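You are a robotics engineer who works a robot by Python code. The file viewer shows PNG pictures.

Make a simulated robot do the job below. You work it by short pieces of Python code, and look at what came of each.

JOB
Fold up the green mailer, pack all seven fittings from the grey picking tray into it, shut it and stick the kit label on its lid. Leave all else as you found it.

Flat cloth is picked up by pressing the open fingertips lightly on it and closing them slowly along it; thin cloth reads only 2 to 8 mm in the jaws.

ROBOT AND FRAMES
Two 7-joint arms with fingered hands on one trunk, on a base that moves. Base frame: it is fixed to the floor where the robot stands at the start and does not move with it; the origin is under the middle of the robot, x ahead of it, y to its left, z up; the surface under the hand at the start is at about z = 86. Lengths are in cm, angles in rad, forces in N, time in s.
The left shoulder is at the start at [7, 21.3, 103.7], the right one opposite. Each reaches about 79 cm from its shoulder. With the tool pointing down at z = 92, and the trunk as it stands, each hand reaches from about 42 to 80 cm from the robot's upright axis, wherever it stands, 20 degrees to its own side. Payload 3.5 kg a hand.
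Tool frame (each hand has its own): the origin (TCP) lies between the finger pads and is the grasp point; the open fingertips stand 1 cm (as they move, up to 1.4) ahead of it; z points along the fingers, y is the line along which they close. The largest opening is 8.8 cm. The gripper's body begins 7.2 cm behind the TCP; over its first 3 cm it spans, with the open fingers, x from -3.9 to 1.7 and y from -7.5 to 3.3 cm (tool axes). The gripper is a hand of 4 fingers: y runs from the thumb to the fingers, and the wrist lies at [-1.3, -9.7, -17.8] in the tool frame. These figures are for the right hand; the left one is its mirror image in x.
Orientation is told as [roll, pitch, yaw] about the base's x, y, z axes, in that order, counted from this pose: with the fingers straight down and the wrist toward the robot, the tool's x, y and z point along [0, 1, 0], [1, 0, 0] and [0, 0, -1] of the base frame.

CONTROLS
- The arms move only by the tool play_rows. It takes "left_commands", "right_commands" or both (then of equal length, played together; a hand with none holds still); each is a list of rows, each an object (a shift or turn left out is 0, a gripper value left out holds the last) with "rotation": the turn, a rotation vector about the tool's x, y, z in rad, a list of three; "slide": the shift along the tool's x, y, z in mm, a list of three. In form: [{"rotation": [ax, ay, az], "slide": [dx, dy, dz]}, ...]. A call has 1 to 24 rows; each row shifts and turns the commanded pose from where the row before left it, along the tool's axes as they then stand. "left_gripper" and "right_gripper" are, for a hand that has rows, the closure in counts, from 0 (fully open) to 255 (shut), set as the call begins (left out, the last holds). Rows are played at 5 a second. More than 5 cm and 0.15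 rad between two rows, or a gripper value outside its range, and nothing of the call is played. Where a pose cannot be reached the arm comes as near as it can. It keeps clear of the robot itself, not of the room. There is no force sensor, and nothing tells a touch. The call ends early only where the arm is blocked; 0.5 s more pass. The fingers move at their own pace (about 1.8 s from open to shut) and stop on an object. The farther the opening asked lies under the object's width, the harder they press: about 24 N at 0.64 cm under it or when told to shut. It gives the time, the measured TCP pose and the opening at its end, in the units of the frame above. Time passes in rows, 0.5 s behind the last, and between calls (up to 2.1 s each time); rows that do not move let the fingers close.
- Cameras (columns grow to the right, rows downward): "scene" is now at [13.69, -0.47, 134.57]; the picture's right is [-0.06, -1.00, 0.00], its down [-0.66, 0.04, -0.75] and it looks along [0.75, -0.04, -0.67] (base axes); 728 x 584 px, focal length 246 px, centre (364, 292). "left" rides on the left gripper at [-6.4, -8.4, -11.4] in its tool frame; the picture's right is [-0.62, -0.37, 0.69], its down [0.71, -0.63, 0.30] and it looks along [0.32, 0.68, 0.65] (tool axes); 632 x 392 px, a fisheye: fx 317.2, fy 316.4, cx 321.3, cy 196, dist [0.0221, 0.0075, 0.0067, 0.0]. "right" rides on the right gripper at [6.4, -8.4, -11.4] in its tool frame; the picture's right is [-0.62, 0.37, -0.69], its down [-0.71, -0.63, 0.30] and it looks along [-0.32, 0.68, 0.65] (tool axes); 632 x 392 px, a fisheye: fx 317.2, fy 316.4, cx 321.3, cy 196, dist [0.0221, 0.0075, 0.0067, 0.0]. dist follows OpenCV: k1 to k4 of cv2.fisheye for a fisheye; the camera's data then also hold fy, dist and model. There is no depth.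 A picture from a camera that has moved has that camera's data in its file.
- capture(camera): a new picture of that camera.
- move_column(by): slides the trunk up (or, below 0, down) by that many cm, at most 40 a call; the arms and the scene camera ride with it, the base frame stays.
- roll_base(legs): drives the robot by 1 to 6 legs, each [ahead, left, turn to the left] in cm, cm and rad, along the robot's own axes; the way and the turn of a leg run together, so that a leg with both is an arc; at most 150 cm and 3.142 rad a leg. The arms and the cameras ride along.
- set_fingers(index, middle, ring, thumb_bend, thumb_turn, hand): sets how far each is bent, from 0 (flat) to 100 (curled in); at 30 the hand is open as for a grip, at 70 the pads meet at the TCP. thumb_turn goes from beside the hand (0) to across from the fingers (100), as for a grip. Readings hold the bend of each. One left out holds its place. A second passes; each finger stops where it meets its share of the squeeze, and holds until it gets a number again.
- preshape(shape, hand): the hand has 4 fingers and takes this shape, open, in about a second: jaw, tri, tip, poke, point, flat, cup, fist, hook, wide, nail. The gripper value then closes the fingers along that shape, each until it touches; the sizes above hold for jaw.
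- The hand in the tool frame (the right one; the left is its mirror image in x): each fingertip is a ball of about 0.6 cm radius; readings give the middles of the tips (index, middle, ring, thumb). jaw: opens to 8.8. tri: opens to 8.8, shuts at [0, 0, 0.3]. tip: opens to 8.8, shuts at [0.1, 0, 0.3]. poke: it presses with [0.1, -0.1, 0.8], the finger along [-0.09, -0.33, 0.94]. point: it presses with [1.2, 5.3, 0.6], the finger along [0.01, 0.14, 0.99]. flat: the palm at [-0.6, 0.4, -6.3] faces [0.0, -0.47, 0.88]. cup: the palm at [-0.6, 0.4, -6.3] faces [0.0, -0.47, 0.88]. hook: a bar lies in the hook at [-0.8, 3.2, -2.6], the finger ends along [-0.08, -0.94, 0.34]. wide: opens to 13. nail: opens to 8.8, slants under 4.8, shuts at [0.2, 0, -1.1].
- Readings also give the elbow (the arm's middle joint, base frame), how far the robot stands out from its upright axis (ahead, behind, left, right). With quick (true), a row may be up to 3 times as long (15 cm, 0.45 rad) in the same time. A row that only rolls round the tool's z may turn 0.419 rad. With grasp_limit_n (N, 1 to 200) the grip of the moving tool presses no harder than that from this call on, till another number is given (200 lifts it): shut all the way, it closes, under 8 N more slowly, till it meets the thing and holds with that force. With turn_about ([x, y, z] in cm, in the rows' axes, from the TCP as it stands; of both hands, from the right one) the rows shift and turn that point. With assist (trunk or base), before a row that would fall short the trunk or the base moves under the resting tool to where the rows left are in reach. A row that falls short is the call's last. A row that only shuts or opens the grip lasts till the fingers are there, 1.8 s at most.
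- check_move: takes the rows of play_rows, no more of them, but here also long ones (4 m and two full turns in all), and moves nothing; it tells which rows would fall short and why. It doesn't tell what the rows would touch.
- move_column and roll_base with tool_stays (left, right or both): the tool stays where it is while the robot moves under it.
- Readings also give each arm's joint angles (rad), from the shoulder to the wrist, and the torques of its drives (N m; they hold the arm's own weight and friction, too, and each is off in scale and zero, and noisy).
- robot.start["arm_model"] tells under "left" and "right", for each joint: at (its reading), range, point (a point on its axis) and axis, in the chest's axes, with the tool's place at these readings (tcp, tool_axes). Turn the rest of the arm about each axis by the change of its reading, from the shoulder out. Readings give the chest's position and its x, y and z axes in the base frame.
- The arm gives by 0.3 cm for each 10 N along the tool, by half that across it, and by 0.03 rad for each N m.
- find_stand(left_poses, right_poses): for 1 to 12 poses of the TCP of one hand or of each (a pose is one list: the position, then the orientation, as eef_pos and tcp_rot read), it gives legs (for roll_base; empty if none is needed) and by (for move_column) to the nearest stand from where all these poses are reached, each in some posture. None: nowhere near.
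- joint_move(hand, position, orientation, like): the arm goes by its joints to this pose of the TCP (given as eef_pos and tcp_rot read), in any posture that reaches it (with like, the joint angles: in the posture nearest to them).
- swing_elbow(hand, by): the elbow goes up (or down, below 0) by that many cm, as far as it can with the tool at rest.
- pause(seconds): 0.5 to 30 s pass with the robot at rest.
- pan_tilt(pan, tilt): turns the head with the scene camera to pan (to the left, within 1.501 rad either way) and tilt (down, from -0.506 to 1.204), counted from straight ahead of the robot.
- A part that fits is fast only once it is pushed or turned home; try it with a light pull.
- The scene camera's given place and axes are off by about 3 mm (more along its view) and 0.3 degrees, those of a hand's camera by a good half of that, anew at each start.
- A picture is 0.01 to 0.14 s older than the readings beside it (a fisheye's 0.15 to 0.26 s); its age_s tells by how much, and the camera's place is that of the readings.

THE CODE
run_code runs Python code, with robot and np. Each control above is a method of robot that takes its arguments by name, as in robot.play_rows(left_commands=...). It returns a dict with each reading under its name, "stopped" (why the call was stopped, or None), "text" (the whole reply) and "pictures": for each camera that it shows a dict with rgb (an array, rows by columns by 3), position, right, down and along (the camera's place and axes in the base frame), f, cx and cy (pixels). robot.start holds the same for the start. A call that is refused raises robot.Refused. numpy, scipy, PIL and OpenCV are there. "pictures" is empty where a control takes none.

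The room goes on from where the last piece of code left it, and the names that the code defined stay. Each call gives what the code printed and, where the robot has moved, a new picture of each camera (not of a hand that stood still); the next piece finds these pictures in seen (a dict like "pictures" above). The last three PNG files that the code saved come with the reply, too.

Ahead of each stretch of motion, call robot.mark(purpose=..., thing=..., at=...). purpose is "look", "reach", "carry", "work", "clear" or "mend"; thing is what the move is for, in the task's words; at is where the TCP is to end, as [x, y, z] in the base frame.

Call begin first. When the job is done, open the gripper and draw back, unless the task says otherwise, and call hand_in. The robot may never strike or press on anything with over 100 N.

Request:
begin()

```text
The code runs in /workdir/runs/start0.
clock: 0.0
left_eef_pos: [50.2, 19.22, 110.48]
left_tcp_rot: [-0.001, 0.001, -0.001]
left_grip_width: 8.79
left_shape: jaw
left_bend: [30.0, 30.0, 30.0, 30.0, 97.0]
left_fingertips: [[-0.56, 4.9, 0.19], [0.89, 4.99, 0.28], [2.3, 5.09, 0.02], [0.02, -5.05, 0.11]]
left_joint angles: [2.965, 0.37, 0.557, 1.738, 0.789, -0.574, -0.332]
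left_joint torques: [11.12, -2.26, 3.64, -6.63, -0.2, 0.46, -0.03]
left_elbow: [14.45, 30.57, 130.65]
right_eef_pos: [47.13, -30.49, 103.01]
right_tcp_rot: [0.001, 0.002, 0.0]
right_grip_width: 8.77
right_shape: jaw
right_bend: [30.0, 30.0, 30.0, 30.0, 97.0]
right_fingertips: [[0.42, 4.91, 0.17], [-0.95, 5.07, 0.27], [-2.32, 5.03, 0.03], [0.08, -5.0, 0.05]]
right_joint angles: [2.965, -0.15, -0.602, 2.002, -0.571, -0.391, -0.106]
right_joint torques: [7.58, -1.02, -0.91, -4.15, -0.13, 0.34, 0.09]
right_elbow: [14.36, -18.59, 132.18]
trunk travel left (down, up): [-60.0, 24.0]
robot x, y, heading: [-0.2, -0.21, -0.004]
stands out: [56.6, 26.5, 37.7, 35.7]
chest position: [0.16, -0.01, 103.54]
chest axes: [[1.0, 0.0, -0.0023], [0.0, 1.0, 0.0], [0.0023, 0.0, 1.0]]
head pan, tilt: [-0.058, 0.726]
at 0 s; pictures: scene, right, left
```

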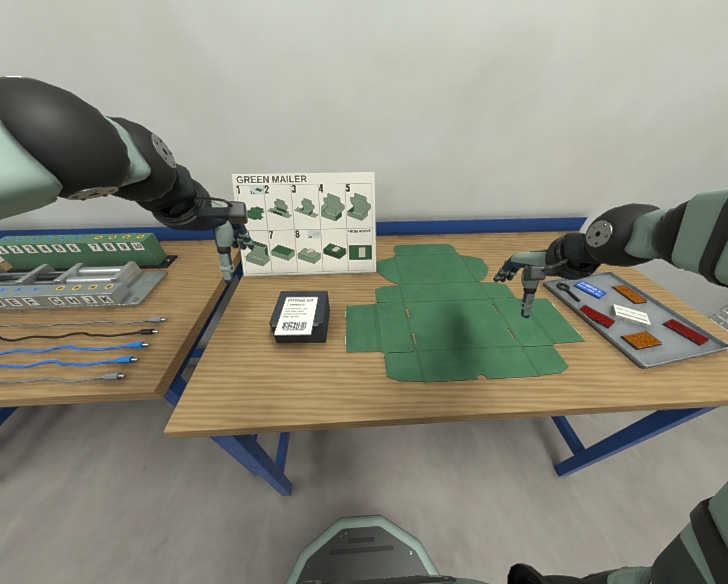

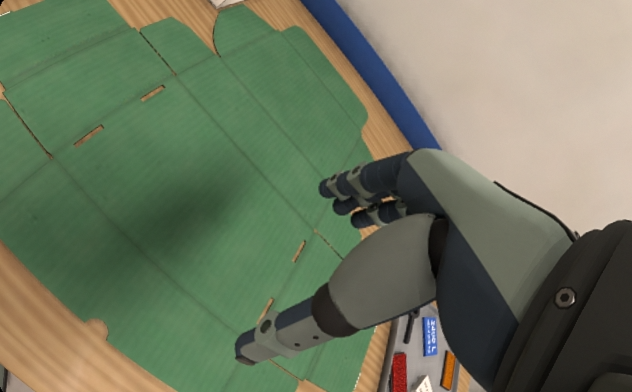

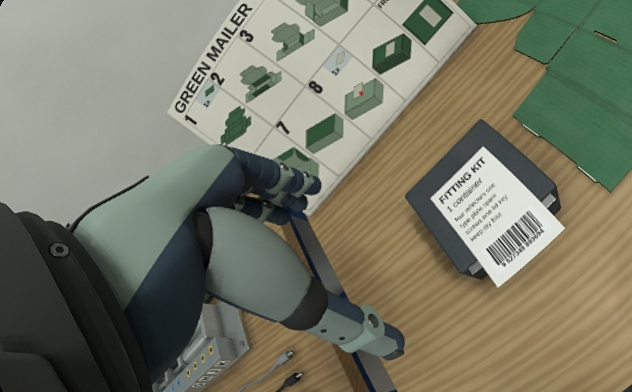

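```python
import numpy as np, cv2, os
from PIL import Image
print(os.getcwd())
S=robot.start
print(S.keys())
P=S['pictures']
for k in P:
    print(k,{a:(b if a!='rgb' else b.shape) for a,b in P[k].items()})
def save(img,name,box=None,s=3):
    if box: img=img[box[1]:box[3],box[0]:box[2]]
    Image.fromarray(cv2.resize(np.ascontiguousarray(img),None,fx=s,fy=s,interpolation=cv2.INTER_CUBIC)).save(name)
save(P['scene']['rgb'],'a.png',(220,160,390,290),7)
save(P['scene']['rgb'],'b.png',(330,225,728,400),4)
save(P['left']['rgb'],'c.png',(150,0,632,300),3)
print(S['arm_model'])
```

```text
/workdir/runs/start0
dict_keys(['stopped', 'text', 'clock', 'left_eef_pos', 'left_tcp_rot', 'left_grip_width', 'left_shape', 'left_bend', 'left_fingertips', 'left_joint angles', 'left_joint torques', 'left_elbow', 'right_eef_pos', 'right_tcp_rot', 'right_grip_width', 'right_shape', 'right_bend', 'right_fingertips', 'right_joint angles', 'right_joint torques', 'right_elbow', 'trunk travel left (down, up)', 'robot x, y, heading', 'stands out', 'chest position', 'chest axes', 'head pan, tilt', 'pictures', 'arm_model'])
scene {'position': array([ 13.69,  -0.47, 134.57]), 'right': array([-5.720e-02, -9.984e-01,  2.000e-04]), 'down': array([-0.6639,  0.0379, -0.7468]), 'along': array([ 0.7456, -0.0429, -0.665 ]), 'f': 245.6, 'cx': 364.0, 'cy': 292.0, 'age_s': 0.038, 'rgb': (584, 728, 3)}
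right {'position': array([ 38.97, -23.97, 114.39]), 'right': array([ 0.3687, -0.6202,  0.6924]), 'down': array([-0.6308, -0.714 , -0.3038]), 'along': array([ 0.6828, -0.3247, -0.6545]), 'f': 317.2, 'cx': 321.3, 'cy': 196.0, 'fy': 316.4, 'dist': array([0.0221, 0.0075, 0.0067, 0.    ]), 'model': 'fisheye', 'age_s': 0.172, 'rgb': (392, 632, 3)}
left {'position': array([ 41.92,  12.89, 121.82]), 'right': array([-0.3698, -0.6188, -0.693 ]), 'down': array([-0.6303,  0.7151, -0.3022]), 'along': array([ 0.6826,  0.325 , -0.6544]), 'f': 317.2, 'cx': 321.3, 'cy': 196.0, 'fy': 316.4, 'dist': array([0.0221, 0.0075, 0.0067, 0.    ]), 'model': 'fisheye', 'age_s': 0.19, 'rgb': (392, 632, 3)}
{'left': {'at': [2.96497, 0.36914, 0.55659, 1.738, 0.78854, -0.57369, -0.33214], 'range': [[-1.15192, 2.96706], [-0.40143, 2.56563], [-2.56563, 2.56563], [0.03491, 2.51327], [-1.46608, 1.46608], [-2.00713, 2.00713], [-3.00197, 3.00197]], 'point': [[6.76, 14.54, 0.03], [6.76, 21.28, 0.03], [8.19, 24.48, 8.16], [14.05, 30.51, 27.25], [33.32, 19.2, 27.39], [39.95, 20.48, 24.8], [43.28, 20.48, 20.42]], 'axis': [[0.0, -1.0, 0.0], [-0.9849, 0.0, 0.1734], [-0.1617, -0.3608, -0.9185], [0.4671, 0.7919, -0.3933], [0.3041, 0.2738, 0.9124], [0.2596, -0.9454, 0.1972], [-0.6048, 0.0, 0.7964]], 'slides': [False, False, False, False, False, False, False], 'tcp': [49.7, 19.22, 7.05], 'tool_axes': [[0.0, 1.0, 0.0], [1.0, 0.0, 0.0037], [0.0037, 0.0, -1.0]]}, 'right': {'at': [2.96462, -0.1501, -0.60214, 2.00154, -0.5709, -0.39165, -0.10612], 'range': [[-1.15192, 2.96706], [-0.40143, 2.56563], [-2.56563, 2.56563], [0.03491, 2.51327], [-1.46608, 1.46608], [-2.00713, 2.00713], [-3.00197, 3.00197]], 'point': [[6.76, -14.54, 0.03], [6.76, -21.29, 0.03], [8.28, -19.97, 8.65], [14.22, -18.5, 28.59], [30.72, -31.45, 20.87], [36.94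, -31.74, 17.2], [40.27, -31.74, 12.82]], 'axis': [[0.0, -1.0, 0.0], [0.9848, 0.0, -0.1738], [0.1718, 0.1495, 0.9737], [0.5364, 0.8148, -0.2198], [-0.5011, 0.0979, -0.8598], [-0.0844, -0.9944, -0.064], [0.6048, -0.0001, -0.7964]], 'slides': [False, False, False, False, False, False, False], 'tcp': [46.7, -30.48, -0.54], 'tool_axes': [[0.0001, 1.0, 0.0], [1.0, -0.0001, 0.0038], [0.0038, 0.0, -1.0]]}}
at 0 s; pictures: a.png, b.png, c.png
```

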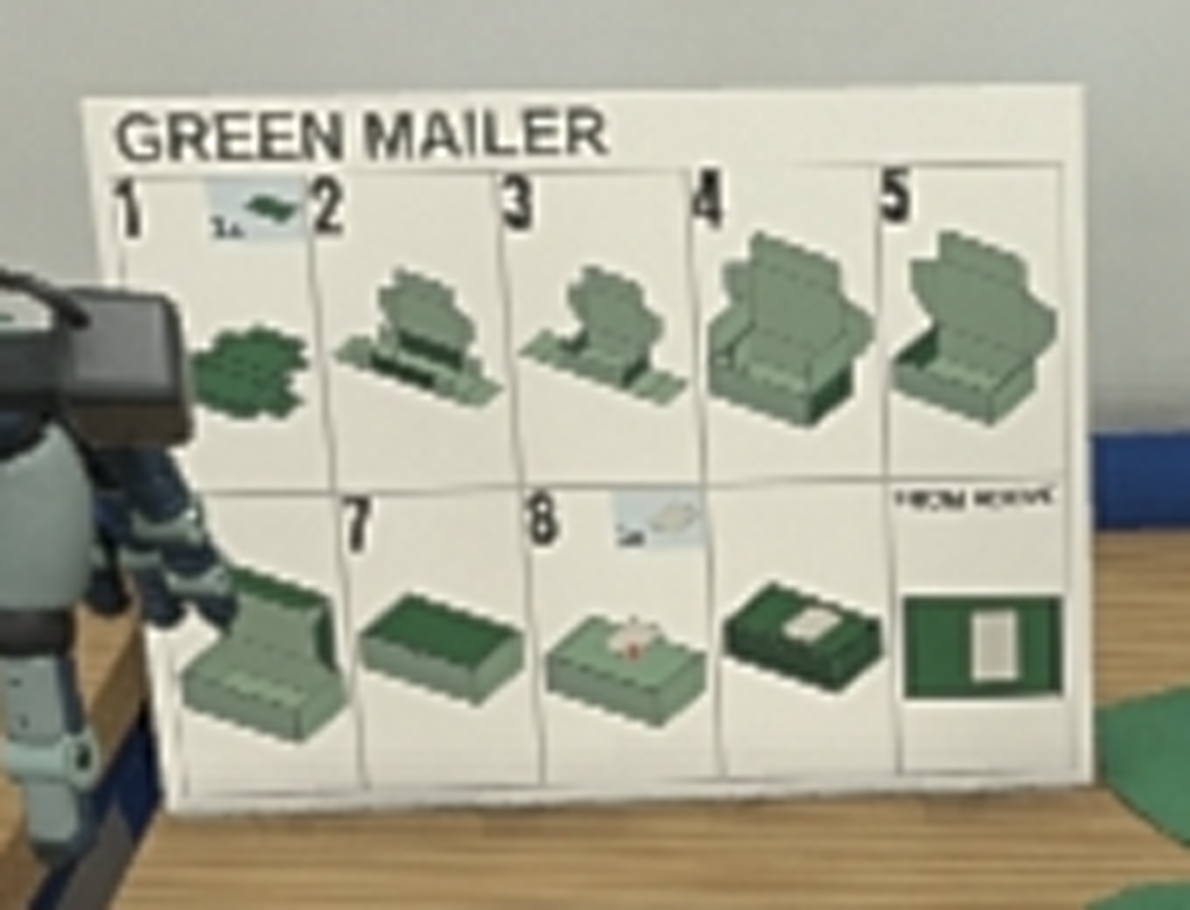

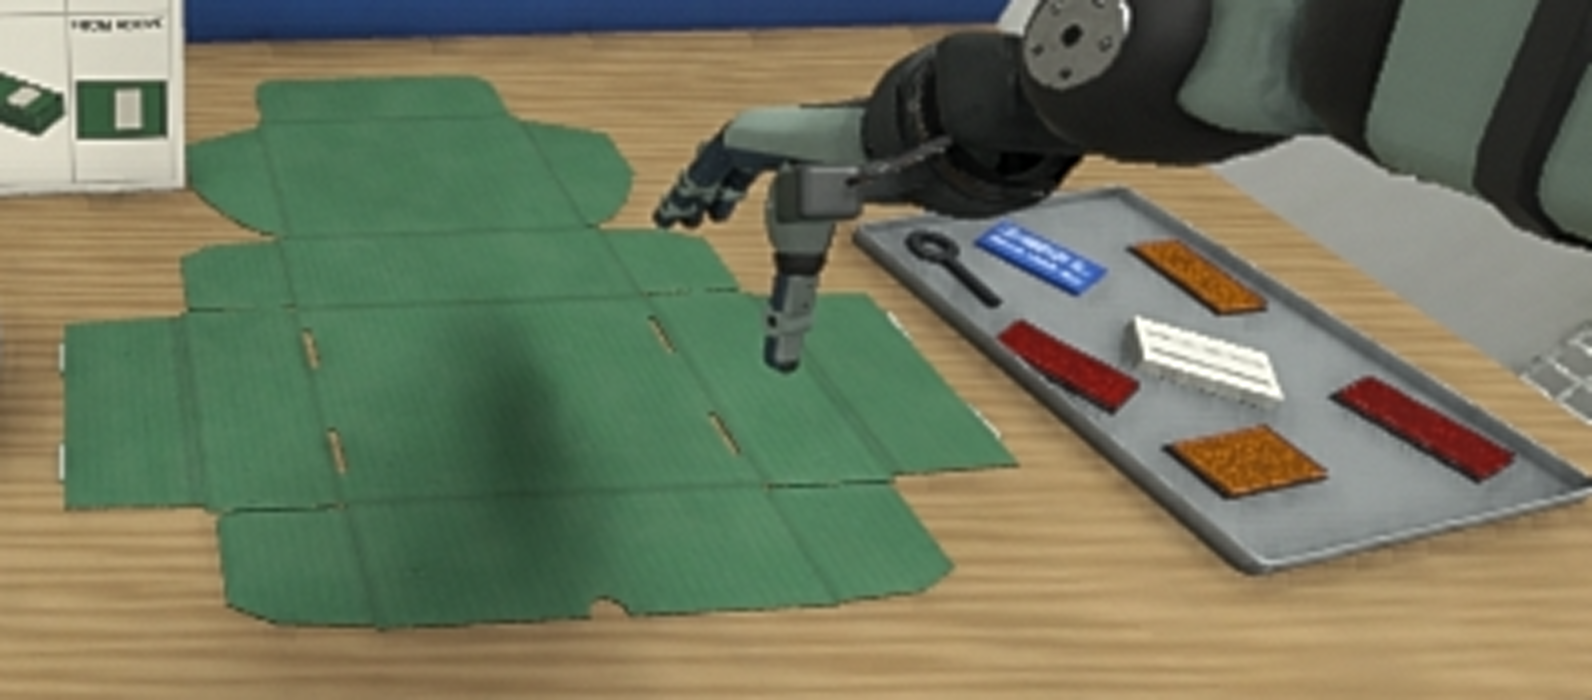

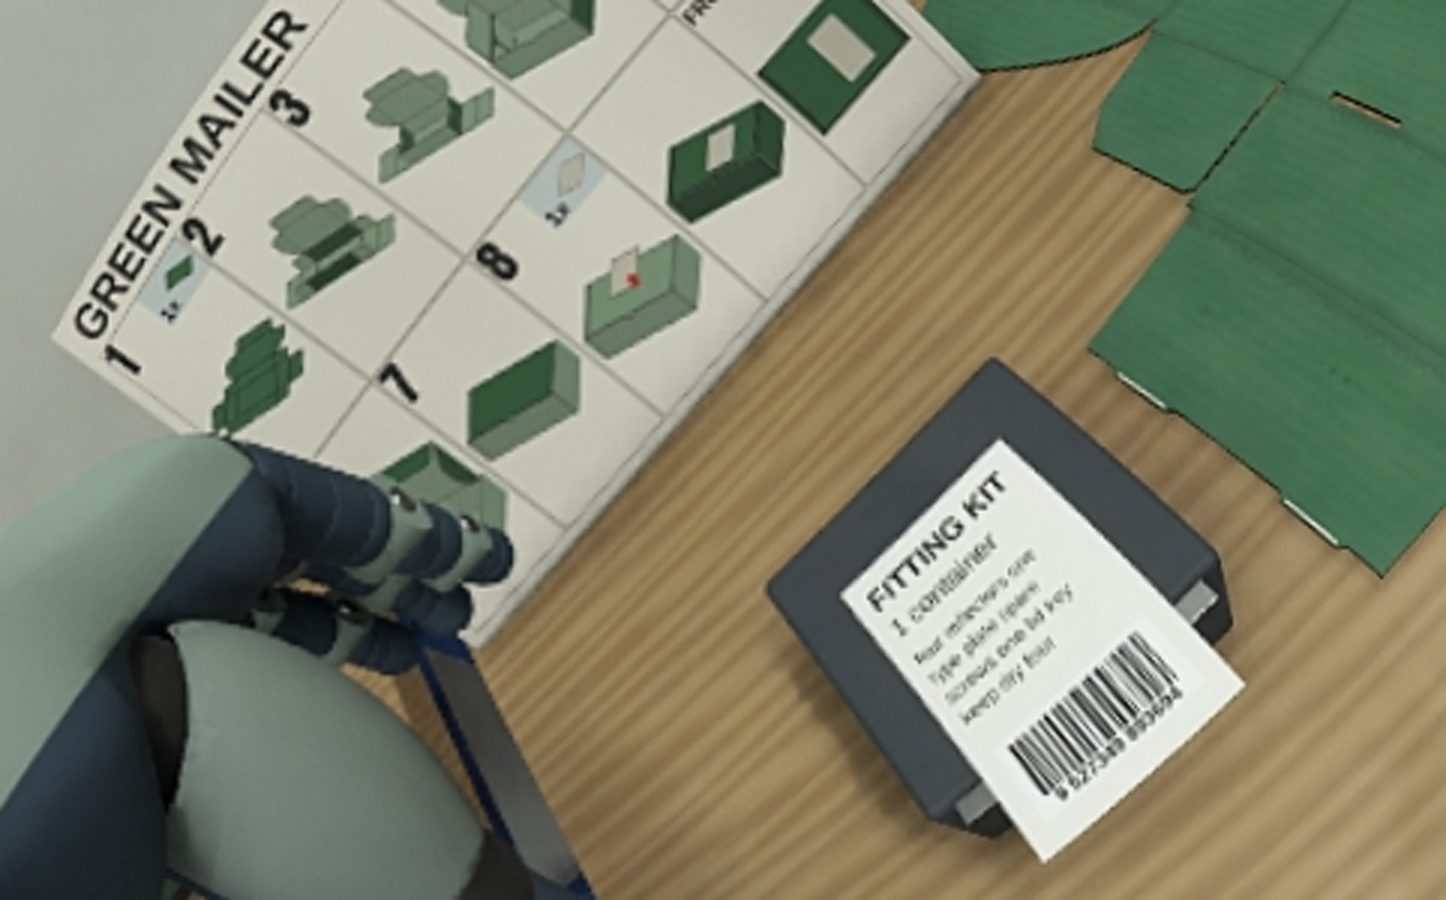

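```python
from scipy.spatial.transform import Rotation as Rot
def proj(c,p):
    p=np.asarray(p,float); d=p-c['position']
    x=d@c['right'];y=d@c['down'];z=d@c['along']
    if c.get('model')=='fisheye':
        r=np.hypot(x,y)+1e-9; th=np.arctan2(r,z); k=c['dist']
        td=th*(1+k[0]*th**2+k[1]*th**4+k[2]*th**6+k[3]*th**8)
        return np.stack([c['cx']+c['f']*td*x/r,c['cy']+c['fy']*td*y/r],-1)
    z=np.where(z>1e-3,z,1e-3)
    return np.stack([c['cx']+c['f']*x/z,c['cy']+c['f']*y/z],-1)
def ray(c,u,v):
    if c.get('model')=='fisheye':
        a=(u-c['cx'])/c['f'];b=(v-c['cy'])/c['fy'];td=np.hypot(a,b)+1e-12;k=c['dist'];th=td
        for _ in range(20): th=td/(1+k[0]*th**2+k[1]*th**4+k[2]*th**6)
        d=np.array([np.sin(th)*a/td,np.sin(th)*b/td,np.cos(th)])
    else: d=np.array([(u-c['cx'])/c['f'],(v-c['cy'])/c['f'],1.])
    d=d[0]*c['right']+d[1]*c['down']+d[2]*c['along']
    return d/np.linalg.norm(d)
def onz(c,u,v,z):
    d=ray(c,u,v);return c['position']+d*(z-c['position'][2])/d[2]
def tri(obs):
    A=np.zeros((3,3));b=np.zeros(3)
    for c,u,v in obs:
        d=ray(c,u,v);M=np.eye(3)-np.outer(d,d);A+=M;b+=M@c['position']
    p=np.linalg.solve(A,b)
    return p,[np.round(proj(c,p)-[u,v],1) for c,u,v in obs]
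def ortho(c,z,xr,yr,s=15,grid=5):
    xs=xr[1]-(np.arange(int((xr[1]-xr[0])*s))+.5)/s; ys=yr[1]-(np.arange(int((yr[1]-yr[0])*s))+.5)/s
    X,Y=np.meshgrid(xs,ys,indexing='ij')
    uv=proj(c,np.stack([X,Y,np.full_like(X,z)],-1)).astype(np.float32)
    im=cv2.remap(c['rgb'],uv[...,0],uv[...,1],cv2.INTER_CUBIC)
    if grid:
        for x in np.arange(np.ceil(xr[0]/grid)*grid,xr[1],grid):
            r=int((xr[1]-x)*s); cv2.line(im,(0,r),(12,r),(255,255,0),1); cv2.putText(im,'%g'%x,(14,r+4),0,.45,(255,255,0),1)
            for y in np.arange(np.ceil(yr[0]/grid)*grid,yr[1],grid):
                cv2.drawMarker(im,(int((yr[1]-y)*s),r),(255,255,0),cv2.MARKER_CROSS,5,1)
        for y in np.arange(np.ceil(yr[0]/grid)*grid,yr[1],grid):
            q=int((yr[1]-y)*s); cv2.putText(im,'%g'%y,(q-10,14),0,.45,(255,255,0),1)
    return im
P0=P
for k in ['scene','right','left']:
    Image.fromarray(ortho(P[k],86,(30,95),(-55,25),16)).save('o_%s.png'%k)
```

```text
at 0 s; pictures: o_scene.png, o_right.png, o_left.png
```

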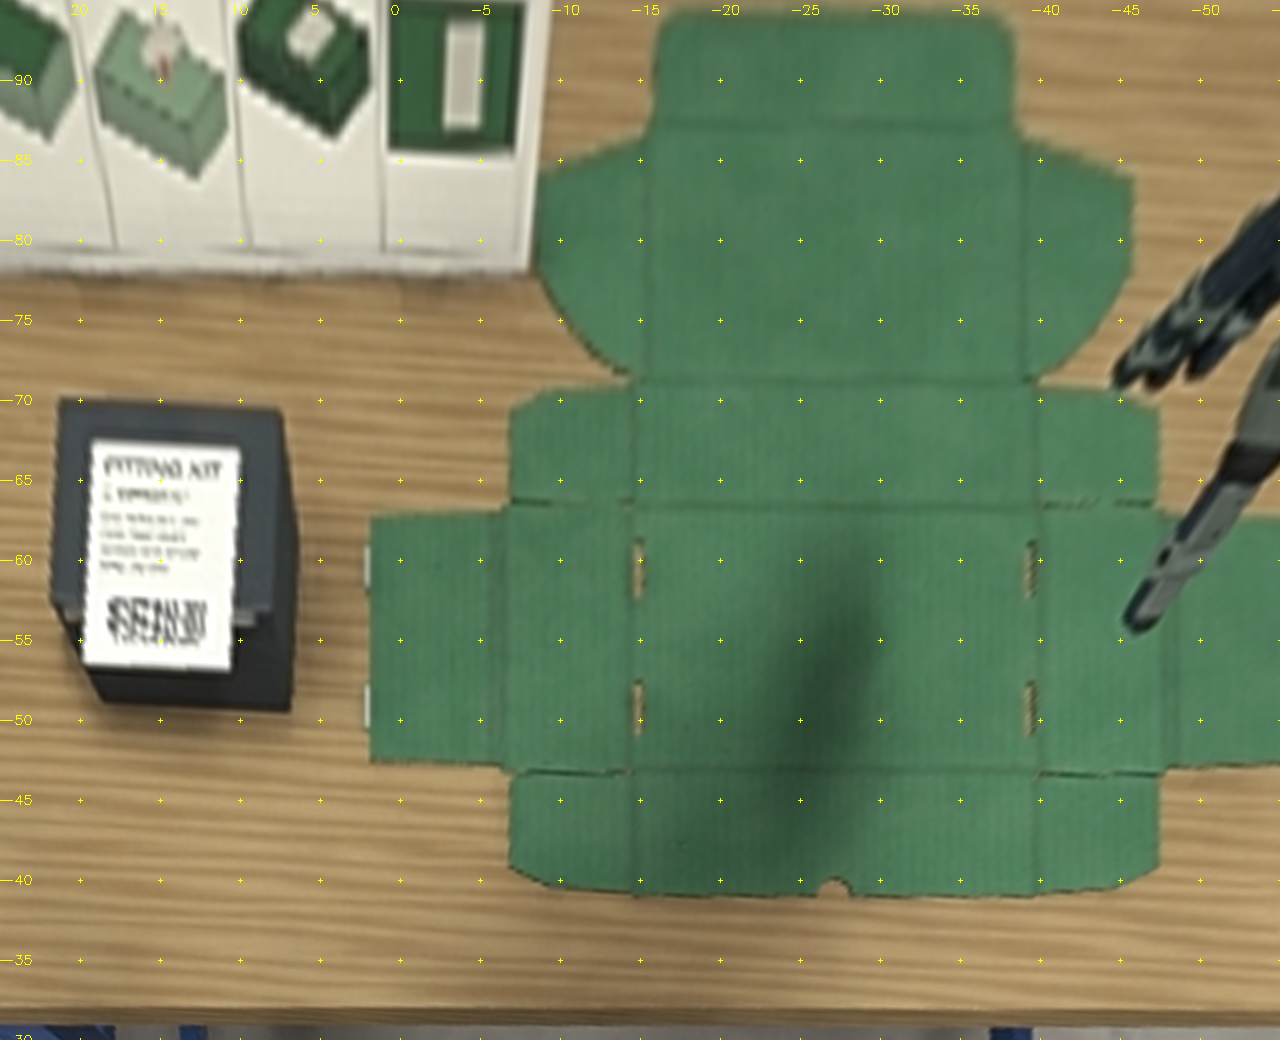

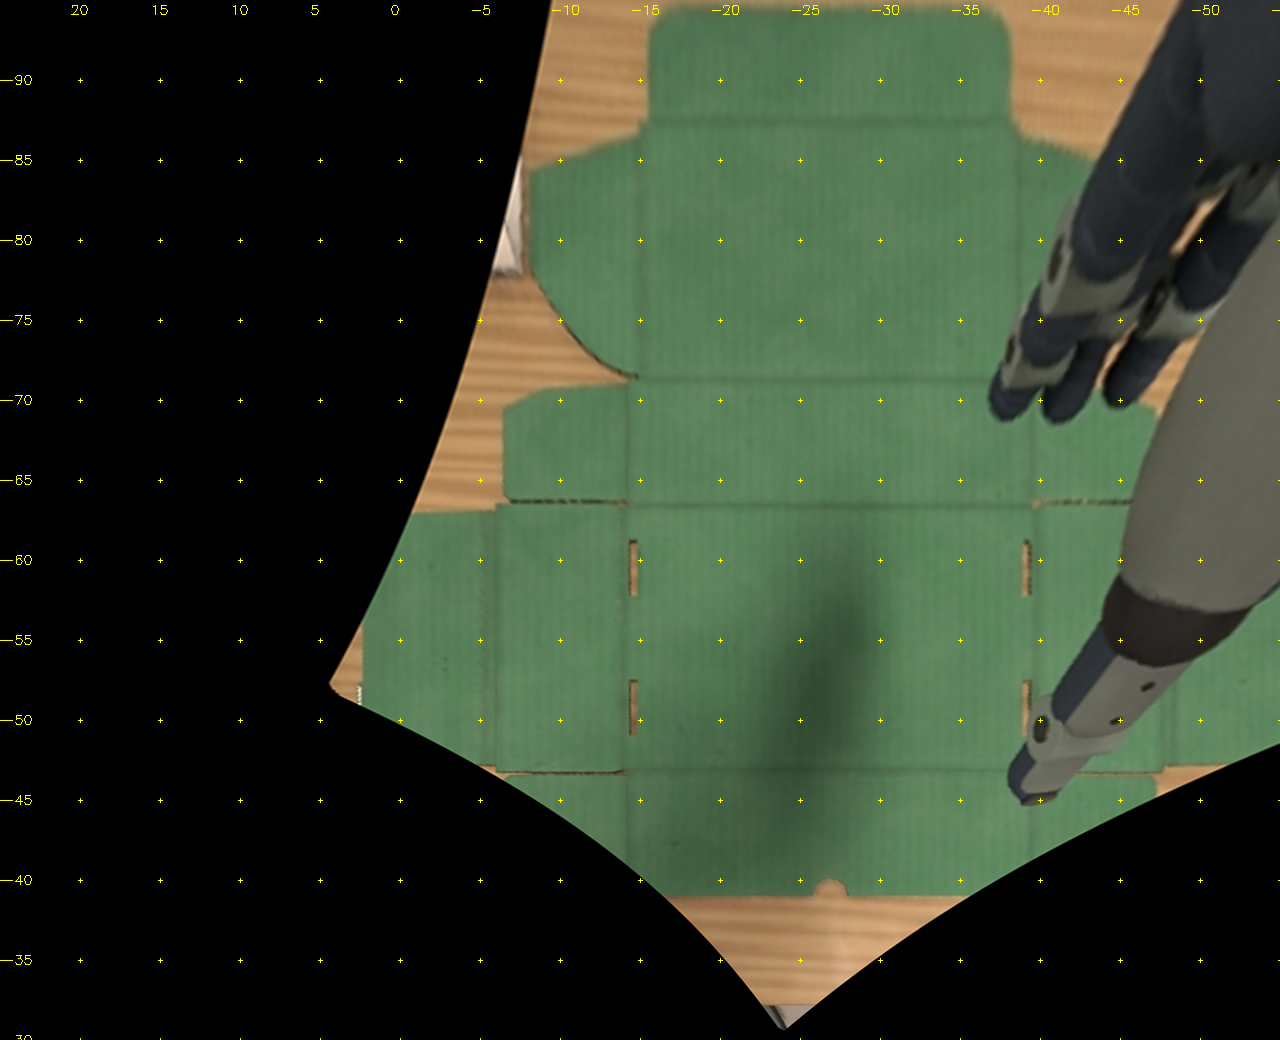

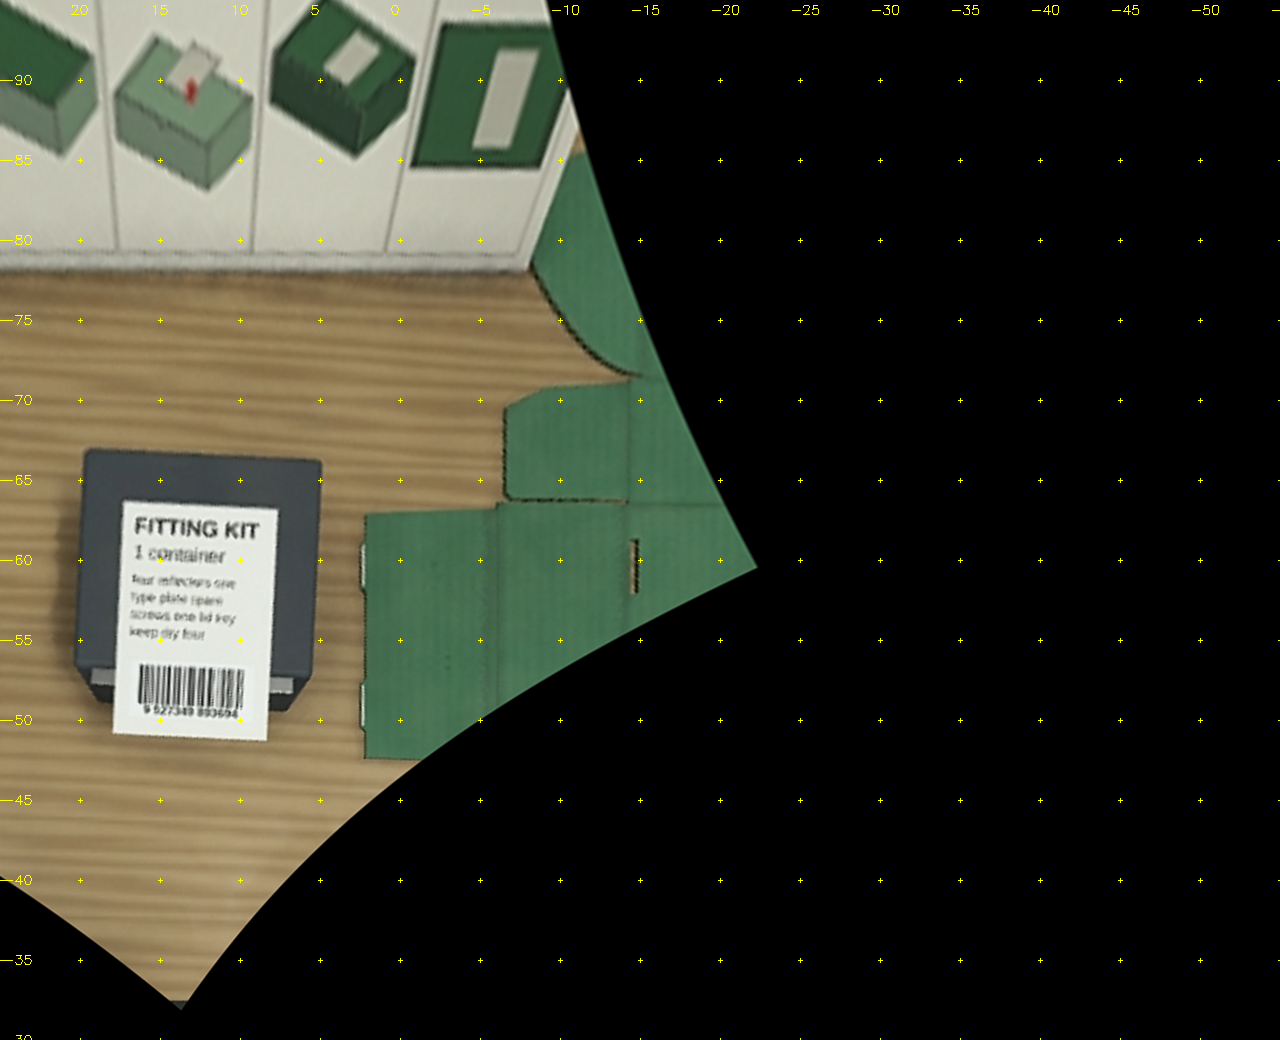

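```python
import time
save(P['right']['rgb'],'a.png',(220,130,632,392),3.5)
save(P['left']['rgb'],'b.png',(490,0,632,200),6)
Image.fromarray(ortho(P['scene'],86.3,(30,85),(-100,-45),18)).save('c.png')
AM=S['arm_model']
R0=np.array([[0,1,0],[1,0,0],[0,0,-1.]]).T
def rpy2R(r): return Rot.from_euler('xyz',r).as_matrix()@R0
def R2rpy(R): return Rot.from_matrix(R@R0.T).as_euler('xyz')
def fk(h,q):
    m=AM[h];R=np.eye(3);t=np.zeros(3);pts=[];axs=[]
    for i in range(7):
        a=np.array(m['axis'][i]);a/=np.linalg.norm(a);p=np.array(m['point'][i])
        pts.append(R@p+t);axs.append(R@a)
        Ri=Rot.from_rotvec(a*(q[i]-m['at'][i])).as_matrix()
        t=R@(p-Ri@p)+t;R=R@Ri
    return R@np.array(m['tcp'])+t,R@np.array(m['tool_axes']).T,np.array(pts),np.array(axs)
for h in ['left','right']:
    print(fk(h,S[h+'_joint angles'])[:2])
print([m for m in dir(robot) if not m.startswith('_')])
```

```text
(array([49.69056948, 19.22392457,  7.05481507]), array([[-2.42622480e-04,  1.00000083e+00,  3.45900389e-03],
       [ 9.99999530e-01,  2.45868914e-04, -9.37677797e-04],
       [-9.38516192e-04,  3.45877477e-03, -1.00000042e+00]]))
(array([ 46.7009306 , -30.46985142,  -0.53537504]), array([[ 1.33235475e-04,  9.99997358e-01,  4.44037782e-03],
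       [ 9.99999901e-01, -1.35176546e-04,  4.37010250e-04],
       [ 4.37223017e-04,  4.44031916e-03, -9.99997266e-01]]))
['Refused', 'start']
at 0 s; pictures: a.png, b.png, c.png
```

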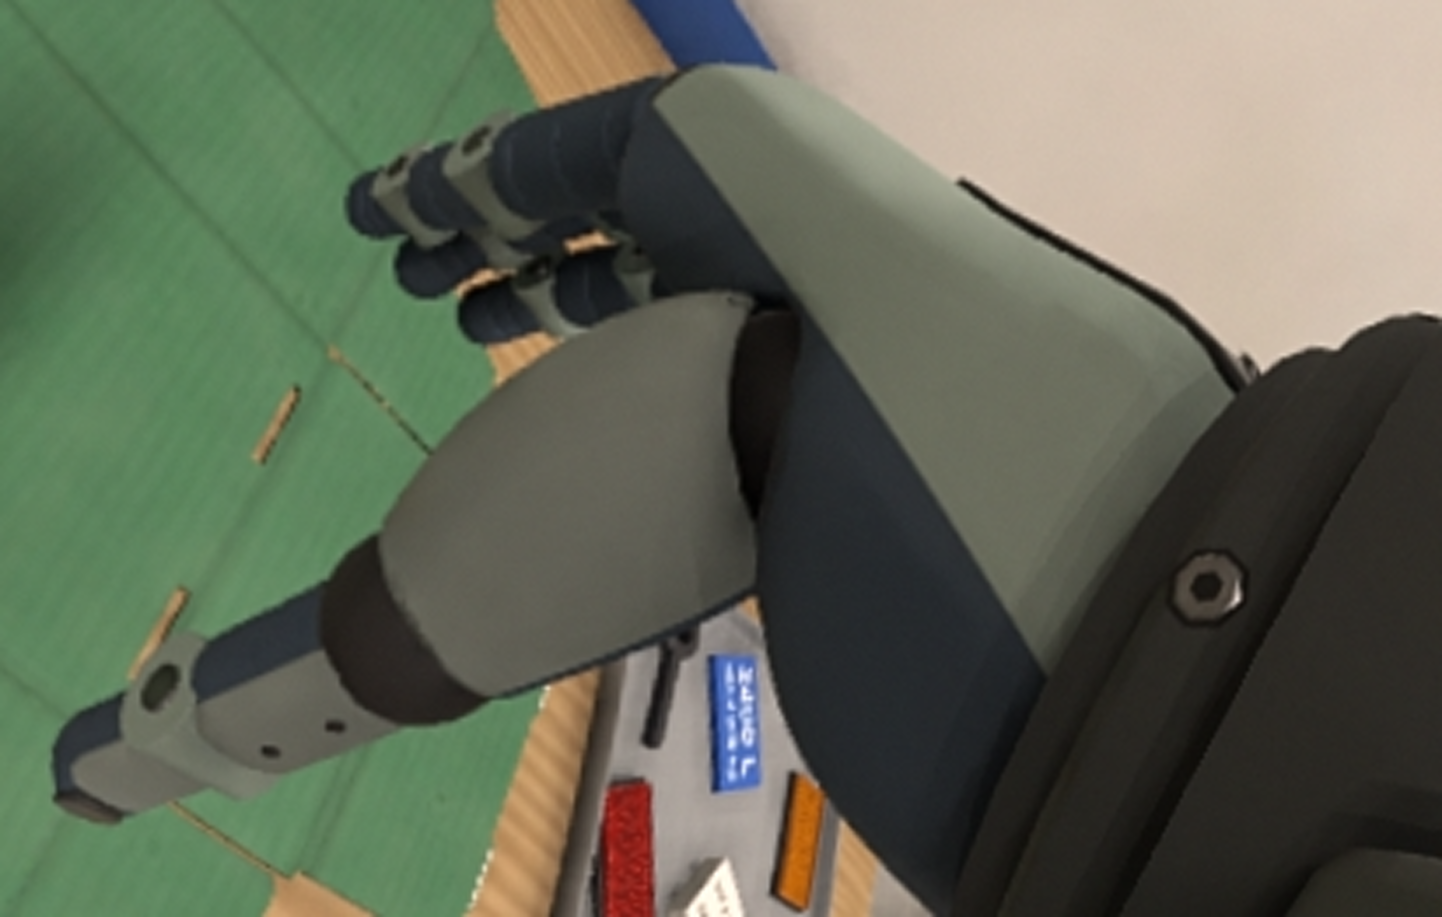

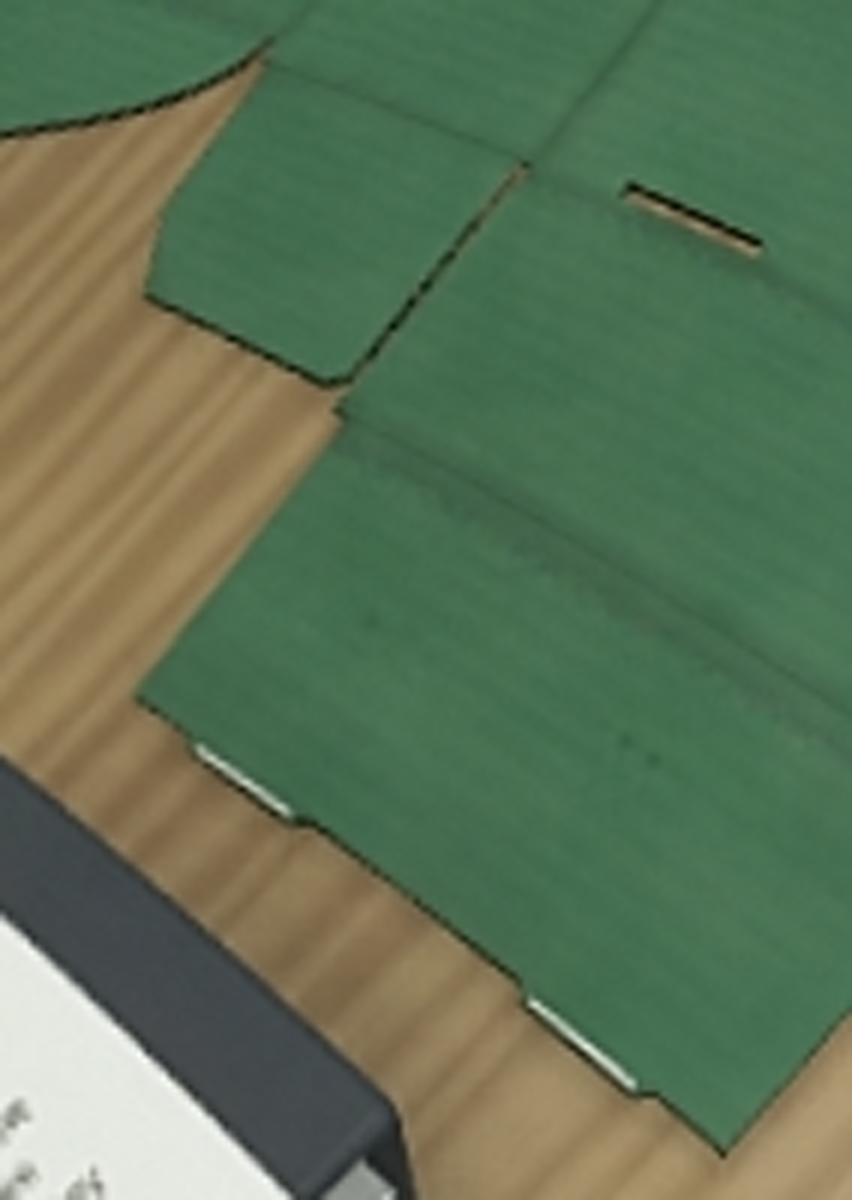

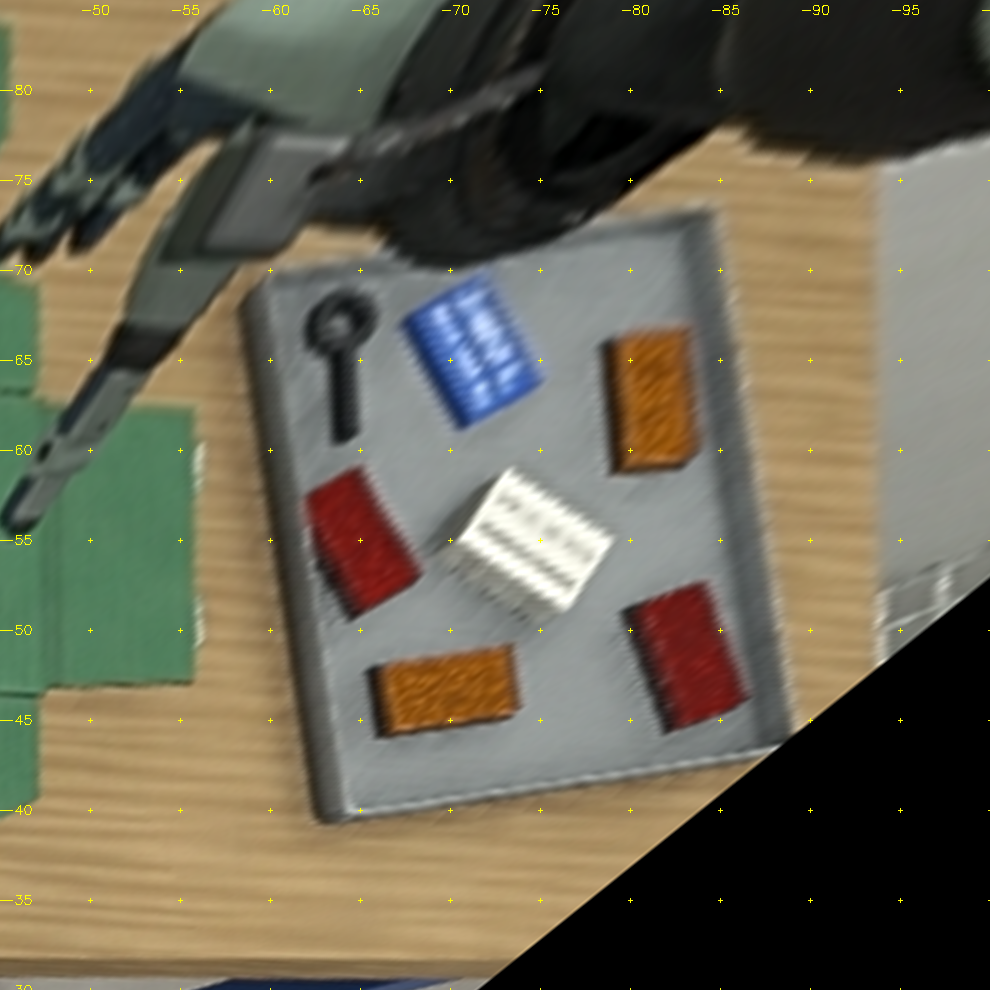

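```python
from scipy.optimize import least_squares
def ik(h,p,R,q0,w=0.02):
    lim=np.array(AM[h]['range']);mid=lim.mean(1);hw=(lim[:,1]-lim[:,0])/2
    def f(q):
        t,Rr,pts,_=fk(h,q)
        return np.r_[(t-p),20*Rot.from_matrix(Rr@R.T).as_rotvec(),w*10*((q-mid)/hw)**4, w*(q-q0)]
    r=least_squares(f,np.clip(q0,lim[:,0]+.02,lim[:,1]-.02),bounds=(lim[:,0],lim[:,1]),max_nfev=40)
    e=f(r.x);return r.x,np.linalg.norm(e[:3]),np.linalg.norm(e[3:6])/20,np.min(hw-abs(r.x-mid))
def ori(yaw=0,tilt=0,lean=0):
    # yaw about z; tilt>0: fingers point ahead (thumb lowest); lean about the hand's own heading; degrees
    return Rot.from_euler('z',yaw,degrees=True).as_matrix()@Rot.from_euler('x',lean,degrees=True).as_matrix()@Rot.from_euler('y',-tilt,degrees=True).as_matrix()@R0
print(ori(0,30).round(2))
tests=[('right',(42,-33,88),ori(0,30)),('right',(42,-33,88),ori(20,30)),('right',(55,-33,92),ori(10,10)),('right',(76,-42,88),ori(45,25)),('right',(83,-40,87),ori(0,-10)),('right',(55,-52,88),ori(90,20)),('right',(55,-40,90),ori(90,0)),('right',(55,-36,104),ori(90,0)),('left',(59,-16,87),ori(-70,0)),('left',(55,-14,90),ori(-90,0)),('left',(55,-1,88),ori(-90,20))]
for dx in [0,8]:
  for dz in [0,12,22]:
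    ch=np.array([dx+.5,-27,103.5+dz]);out=[]
    for h,p,R in tests:
        q,e,a,m=ik(h,np.array(p)-ch,R,np.array([1.5,.6,0,1.5,0,0,0.]))
        out.append('%.1f/%.2f'%(e,m))
    print(dx,dz,out)
```

```text
[[ 0.    0.87  0.5 ]
 [ 1.    0.    0.  ]
 [ 0.    0.5  -0.87]]
0 0 ['0.5/0.00', '2.2/0.00', '0.0/0.57', '0.0/0.45', '5.9/0.16', '0.0/0.74', '0.0/0.70', '0.0/0.58', '0.0/0.79', '0.0/0.70', '0.0/0.71']
0 12 ['0.0/0.17', '0.0/0.12', '0.0/0.62', '0.8/0.17', '6.9/0.16', '0.0/0.79', '0.0/0.70', '0.0/0.72', '0.0/0.71', '0.0/0.70', '0.0/0.76']
0 22 ['0.0/0.26', '0.0/0.29', '0.0/0.69', '3.1/0.16', '9.1/0.16', '0.0/0.53', '0.0/0.66', '0.0/0.70', '0.0/0.65', '0.0/0.66', '0.0/0.49']
8 0 ['6.8/0.00', '6.7/0.00', '0.0/0.28', '0.0/0.90', '1.3/0.16', '0.0/0.63', '0.0/0.68', '0.0/0.57', '0.0/0.75', '0.0/0.67', '0.0/0.63']
8 12 ['0.9/0.00', '1.6/0.00', '0.0/0.30', '0.0/0.82', '1.8/0.16', '0.0/0.74', '0.0/0.74', '0.0/0.72', '0.0/0.80', '0.0/0.74', '0.0/0.73']
8 22 ['0.1/0.00', '0.0/0.12', '0.0/0.46', '0.0/0.65', '3.5/0.16', '0.0/0.71', '0.0/0.71', '0.0/0.72', '0.0/0.74', '0.0/0.71', '0.0/0.71']
at 0 s; pictures: none, as the robot has not moved
```

```python
LAST={};CMD={}
def upd(r,show=True,reset=()):
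    LAST.update({k:v for k,v in r.items() if k!='pictures'})
    for h in reset: CMD[h]=meas(h)
    if r.get('stopped'): print('STOPPED',r['stopped'])
    if show: status()
    return r
def meas(h): return np.array(LAST[h+'_eef_pos'],float),rpy2R(LAST[h+'_tcp_rot'])
def tips(h):
    p,R=meas(h);return p+np.array(LAST[h+'_fingertips'])@R.T
def status(hs=('left','right')):
    for h in hs:
        p,R=meas(h);s=''
        if h in CMD: s='err %s %s'%((p-CMD[h][0]).round(2),Rot.from_matrix(R@CMD[h][1].T).as_rotvec().round(3))
        print(h,p,LAST[h+'_tcp_rot'],s,'w',LAST[h+'_grip_width'],LAST[h+'_shape'],LAST[h+'_bend'])
        print('   tips',tips(h).round(2).tolist(),'q',LAST[h+'_joint angles'],'el',LAST[h+'_elbow'])
upd(S,False,('left','right'))
robot.mark(purpose='reach',thing='green mailer',at=[47,-30.5,103])
r=upd(robot.move_column(by=12,tool_stays='both'),False)
r=upd(robot.roll_base(legs=[[2,-27,0]],tool_stays='right'),False)
r=upd(robot.preshape(shape='nail',hand='right'),True,('left','right'))
print(r['text'])
```

```text
left [ 50.63  12.07 110.43] [-0.001, 0.001, -0.002] err [0. 0. 0.] [0. 0. 0.] w 8.79 jaw [30.0, 30.0, 30.0, 30.0, 97.0]
   tips [[55.53, 11.5, 110.24], [55.62, 12.95, 110.14], [55.72, 14.36, 110.4], [45.58, 12.1, 110.33]] q [2.817, 0.454, 0.529, 2.023, 0.7, -0.201, -0.202] el [18.72, 25.62, 140.61]
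right [ 47.07 -30.42 102.93] [0.001, 0.002, -0.002] err [0. 0. 0.] [0. 0. 0.] w 8.58 nail [31.0, 92.0, 91.0, 33.0, 97.0]
   tips [[51.76, -30.41, 102.72], [46.75, -31.24, 106.73], [46.5, -32.51, 107.0], [42.07, -30.33, 102.89]] q [2.789, -0.278, -0.393, 2.258, -0.476, 0.056, -0.023] el [19.82, -21.46, 141.61]
clock: 5.6
left_eef_pos: [50.63, 12.07, 110.43]
left_tcp_rot: [-0.001, 0.001, -0.002]
left_grip_width: 8.79
left_shape: jaw
left_bend: [30.0, 30.0, 30.0, 30.0, 97.0]
left_fingertips: [[-0.56, 4.9, 0.19], [0.89, 4.99, 0.28], [2.3, 5.09, 0.02], [0.02, -5.05, 0.11]]
left_joint angles: [2.817, 0.454, 0.529, 2.023, 0.7, -0.201, -0.202]
left_joint torques: [12.58, -2.9, 4.39, -5.95, -0.15, 0.52, -0.03]
left_elbow: [18.72, 25.62, 140.61]
right_eef_pos: [47.07, -30.42, 102.93]
right_tcp_rot: [0.001, 0.002, -0.002]
right_grip_width: 8.58
right_shape: nail
right_bend: [31.0, 92.0, 91.0, 33.0, 97.0]
right_fingertips: [[0.02, 4.69, 0.2], [-0.82, -0.33, -3.8], [-2.09, -0.57, -4.07], [0.08, -5.0, 0.05]]
right_joint angles: [2.789, -0.278, -0.393, 2.258, -0.476, 0.056, -0.023]
right_joint torques: [8.9, 1.35, -1.49, -2.74, -0.09, 0.34, 0.09]
right_elbow: [19.82, -21.46, 141.61]
trunk travel left (down, up): [-72.0, 12.0]
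robot x, y, heading: [0.57, -6.97, -0.003]
stands out: [56.6, 26.5, 40.2, 28.6]
chest position: [0.84, -7.11, 115.59]
chest axes: [[1.0, -0.0014, -0.0026], [0.0014, 1.0, -0.0004], [0.0026, 0.0004, 1.0]]
head pan, tilt: [-0.058, 0.726]
at 6 s; pictures: scene, left
```

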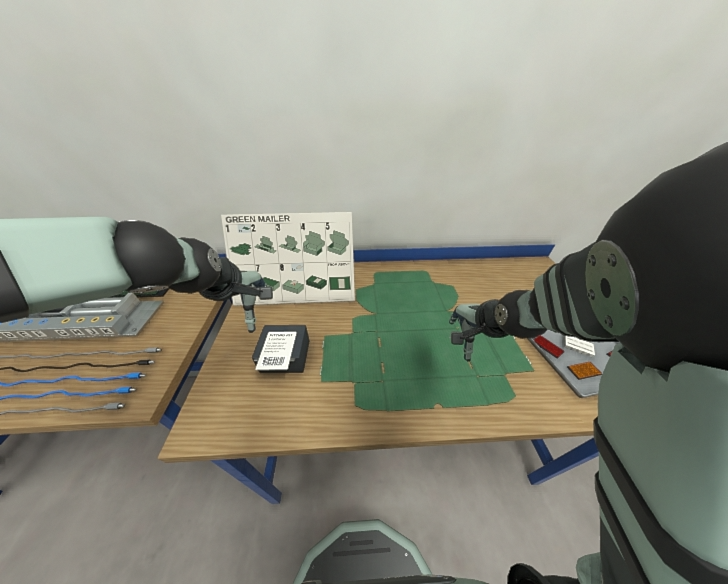

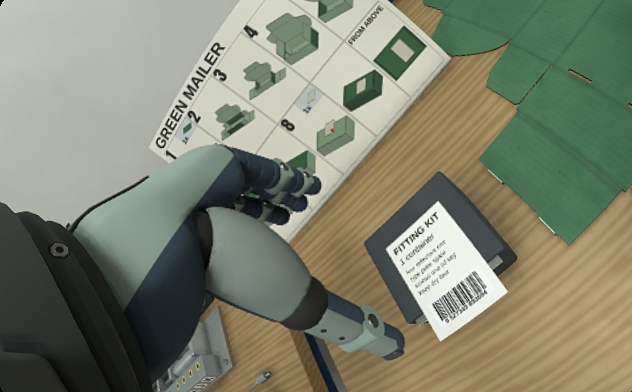

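```python
ch=np.array([2.5,-27,115.6])
for h,p,R in tests:
    q,e,a,m=ik(h,np.array(p)-ch,R,np.array([1.5,.6,0,1.5,0,0,0.]))
    pts=fk(h,q)[2]+ch
    print(h,p,q.round(2),'%.1f %.2f'%(e,m),'elbow',pts[3].round(0),'wrist',pts[5].round(0))
c=robot.capture(camera='right')['pictures']['right']
save(c['rgb'],'a.png',(220,130,632,392),3)
```

```text
right (42, -33, 88) [ 1.53  0.37  0.82  2.39 -0.1   1.88 -0.98] 0.0 0.12 elbow [ 37. -57. 113.] wrist [ 25. -34.  99.]
right (42, -33, 88) [ 1.78  0.28  0.73  2.45  0.74  1.58 -0.12] 0.0 0.07 elbow [ 38. -55. 120.] wrist [ 26. -40.  99.]
right (55, -33, 92) [ 2.04  0.32  0.89  1.98  0.79  0.59 -0.19] 0.0 0.53 elbow [ 36. -55. 127.] wrist [ 43. -36. 108.]
right (76, -42, 88) [ 1.4   0.32  1.03  0.47 -0.13 -0.61 -1.36] 0.0 0.44 elbow [ 37. -55. 109.] wrist [ 65. -54. 100.]
right (83, -40, 87) [ 1.49 -0.11 -0.09  0.2   0.   -0.62  0.16] 5.6 0.16 elbow [ 38. -45. 110.] wrist [ 67. -42. 105.]
right (55, -52, 88) [ 1.71  0.72  0.45  1.05 -0.71 -1.12 -1.49] 0.0 0.76 elbow [ 32. -67. 116.] wrist [ 56. -67. 101.]
right (55, -40, 90) [ 2.07  0.32  0.26  1.45 -0.34 -0.7  -1.49] 0.0 0.72 elbow [ 35. -57. 127.] wrist [ 56. -50. 108.]
right (55, -36, 104) [ 2.24  0.45  0.75  1.46  0.31 -0.89 -1.63] 0.0 0.73 elbow [ 32. -59. 131.] wrist [ 56. -46. 122.]
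left (59, -16, 87) [ 1.96  0.34  0.43  1.39 -0.12 -0.47 -1.33] 0.0 0.74 elbow [ 36.   3. 124.] wrist [ 57.  -6. 105.]
left (55, -14, 90) [ 2.07  0.32  0.26  1.45 -0.34 -0.7  -1.49] 0.0 0.72 elbow [ 35.   3. 127.] wrist [ 56.  -4. 108.]
left (55, -1, 88) [ 1.69  0.74  0.48  1.01 -0.71 -1.16 -1.5 ] 0.0 0.76 elbow [ 32.  13. 116.] wrist [ 56.  14. 101.]
at 6 s; pictures: a.png
```

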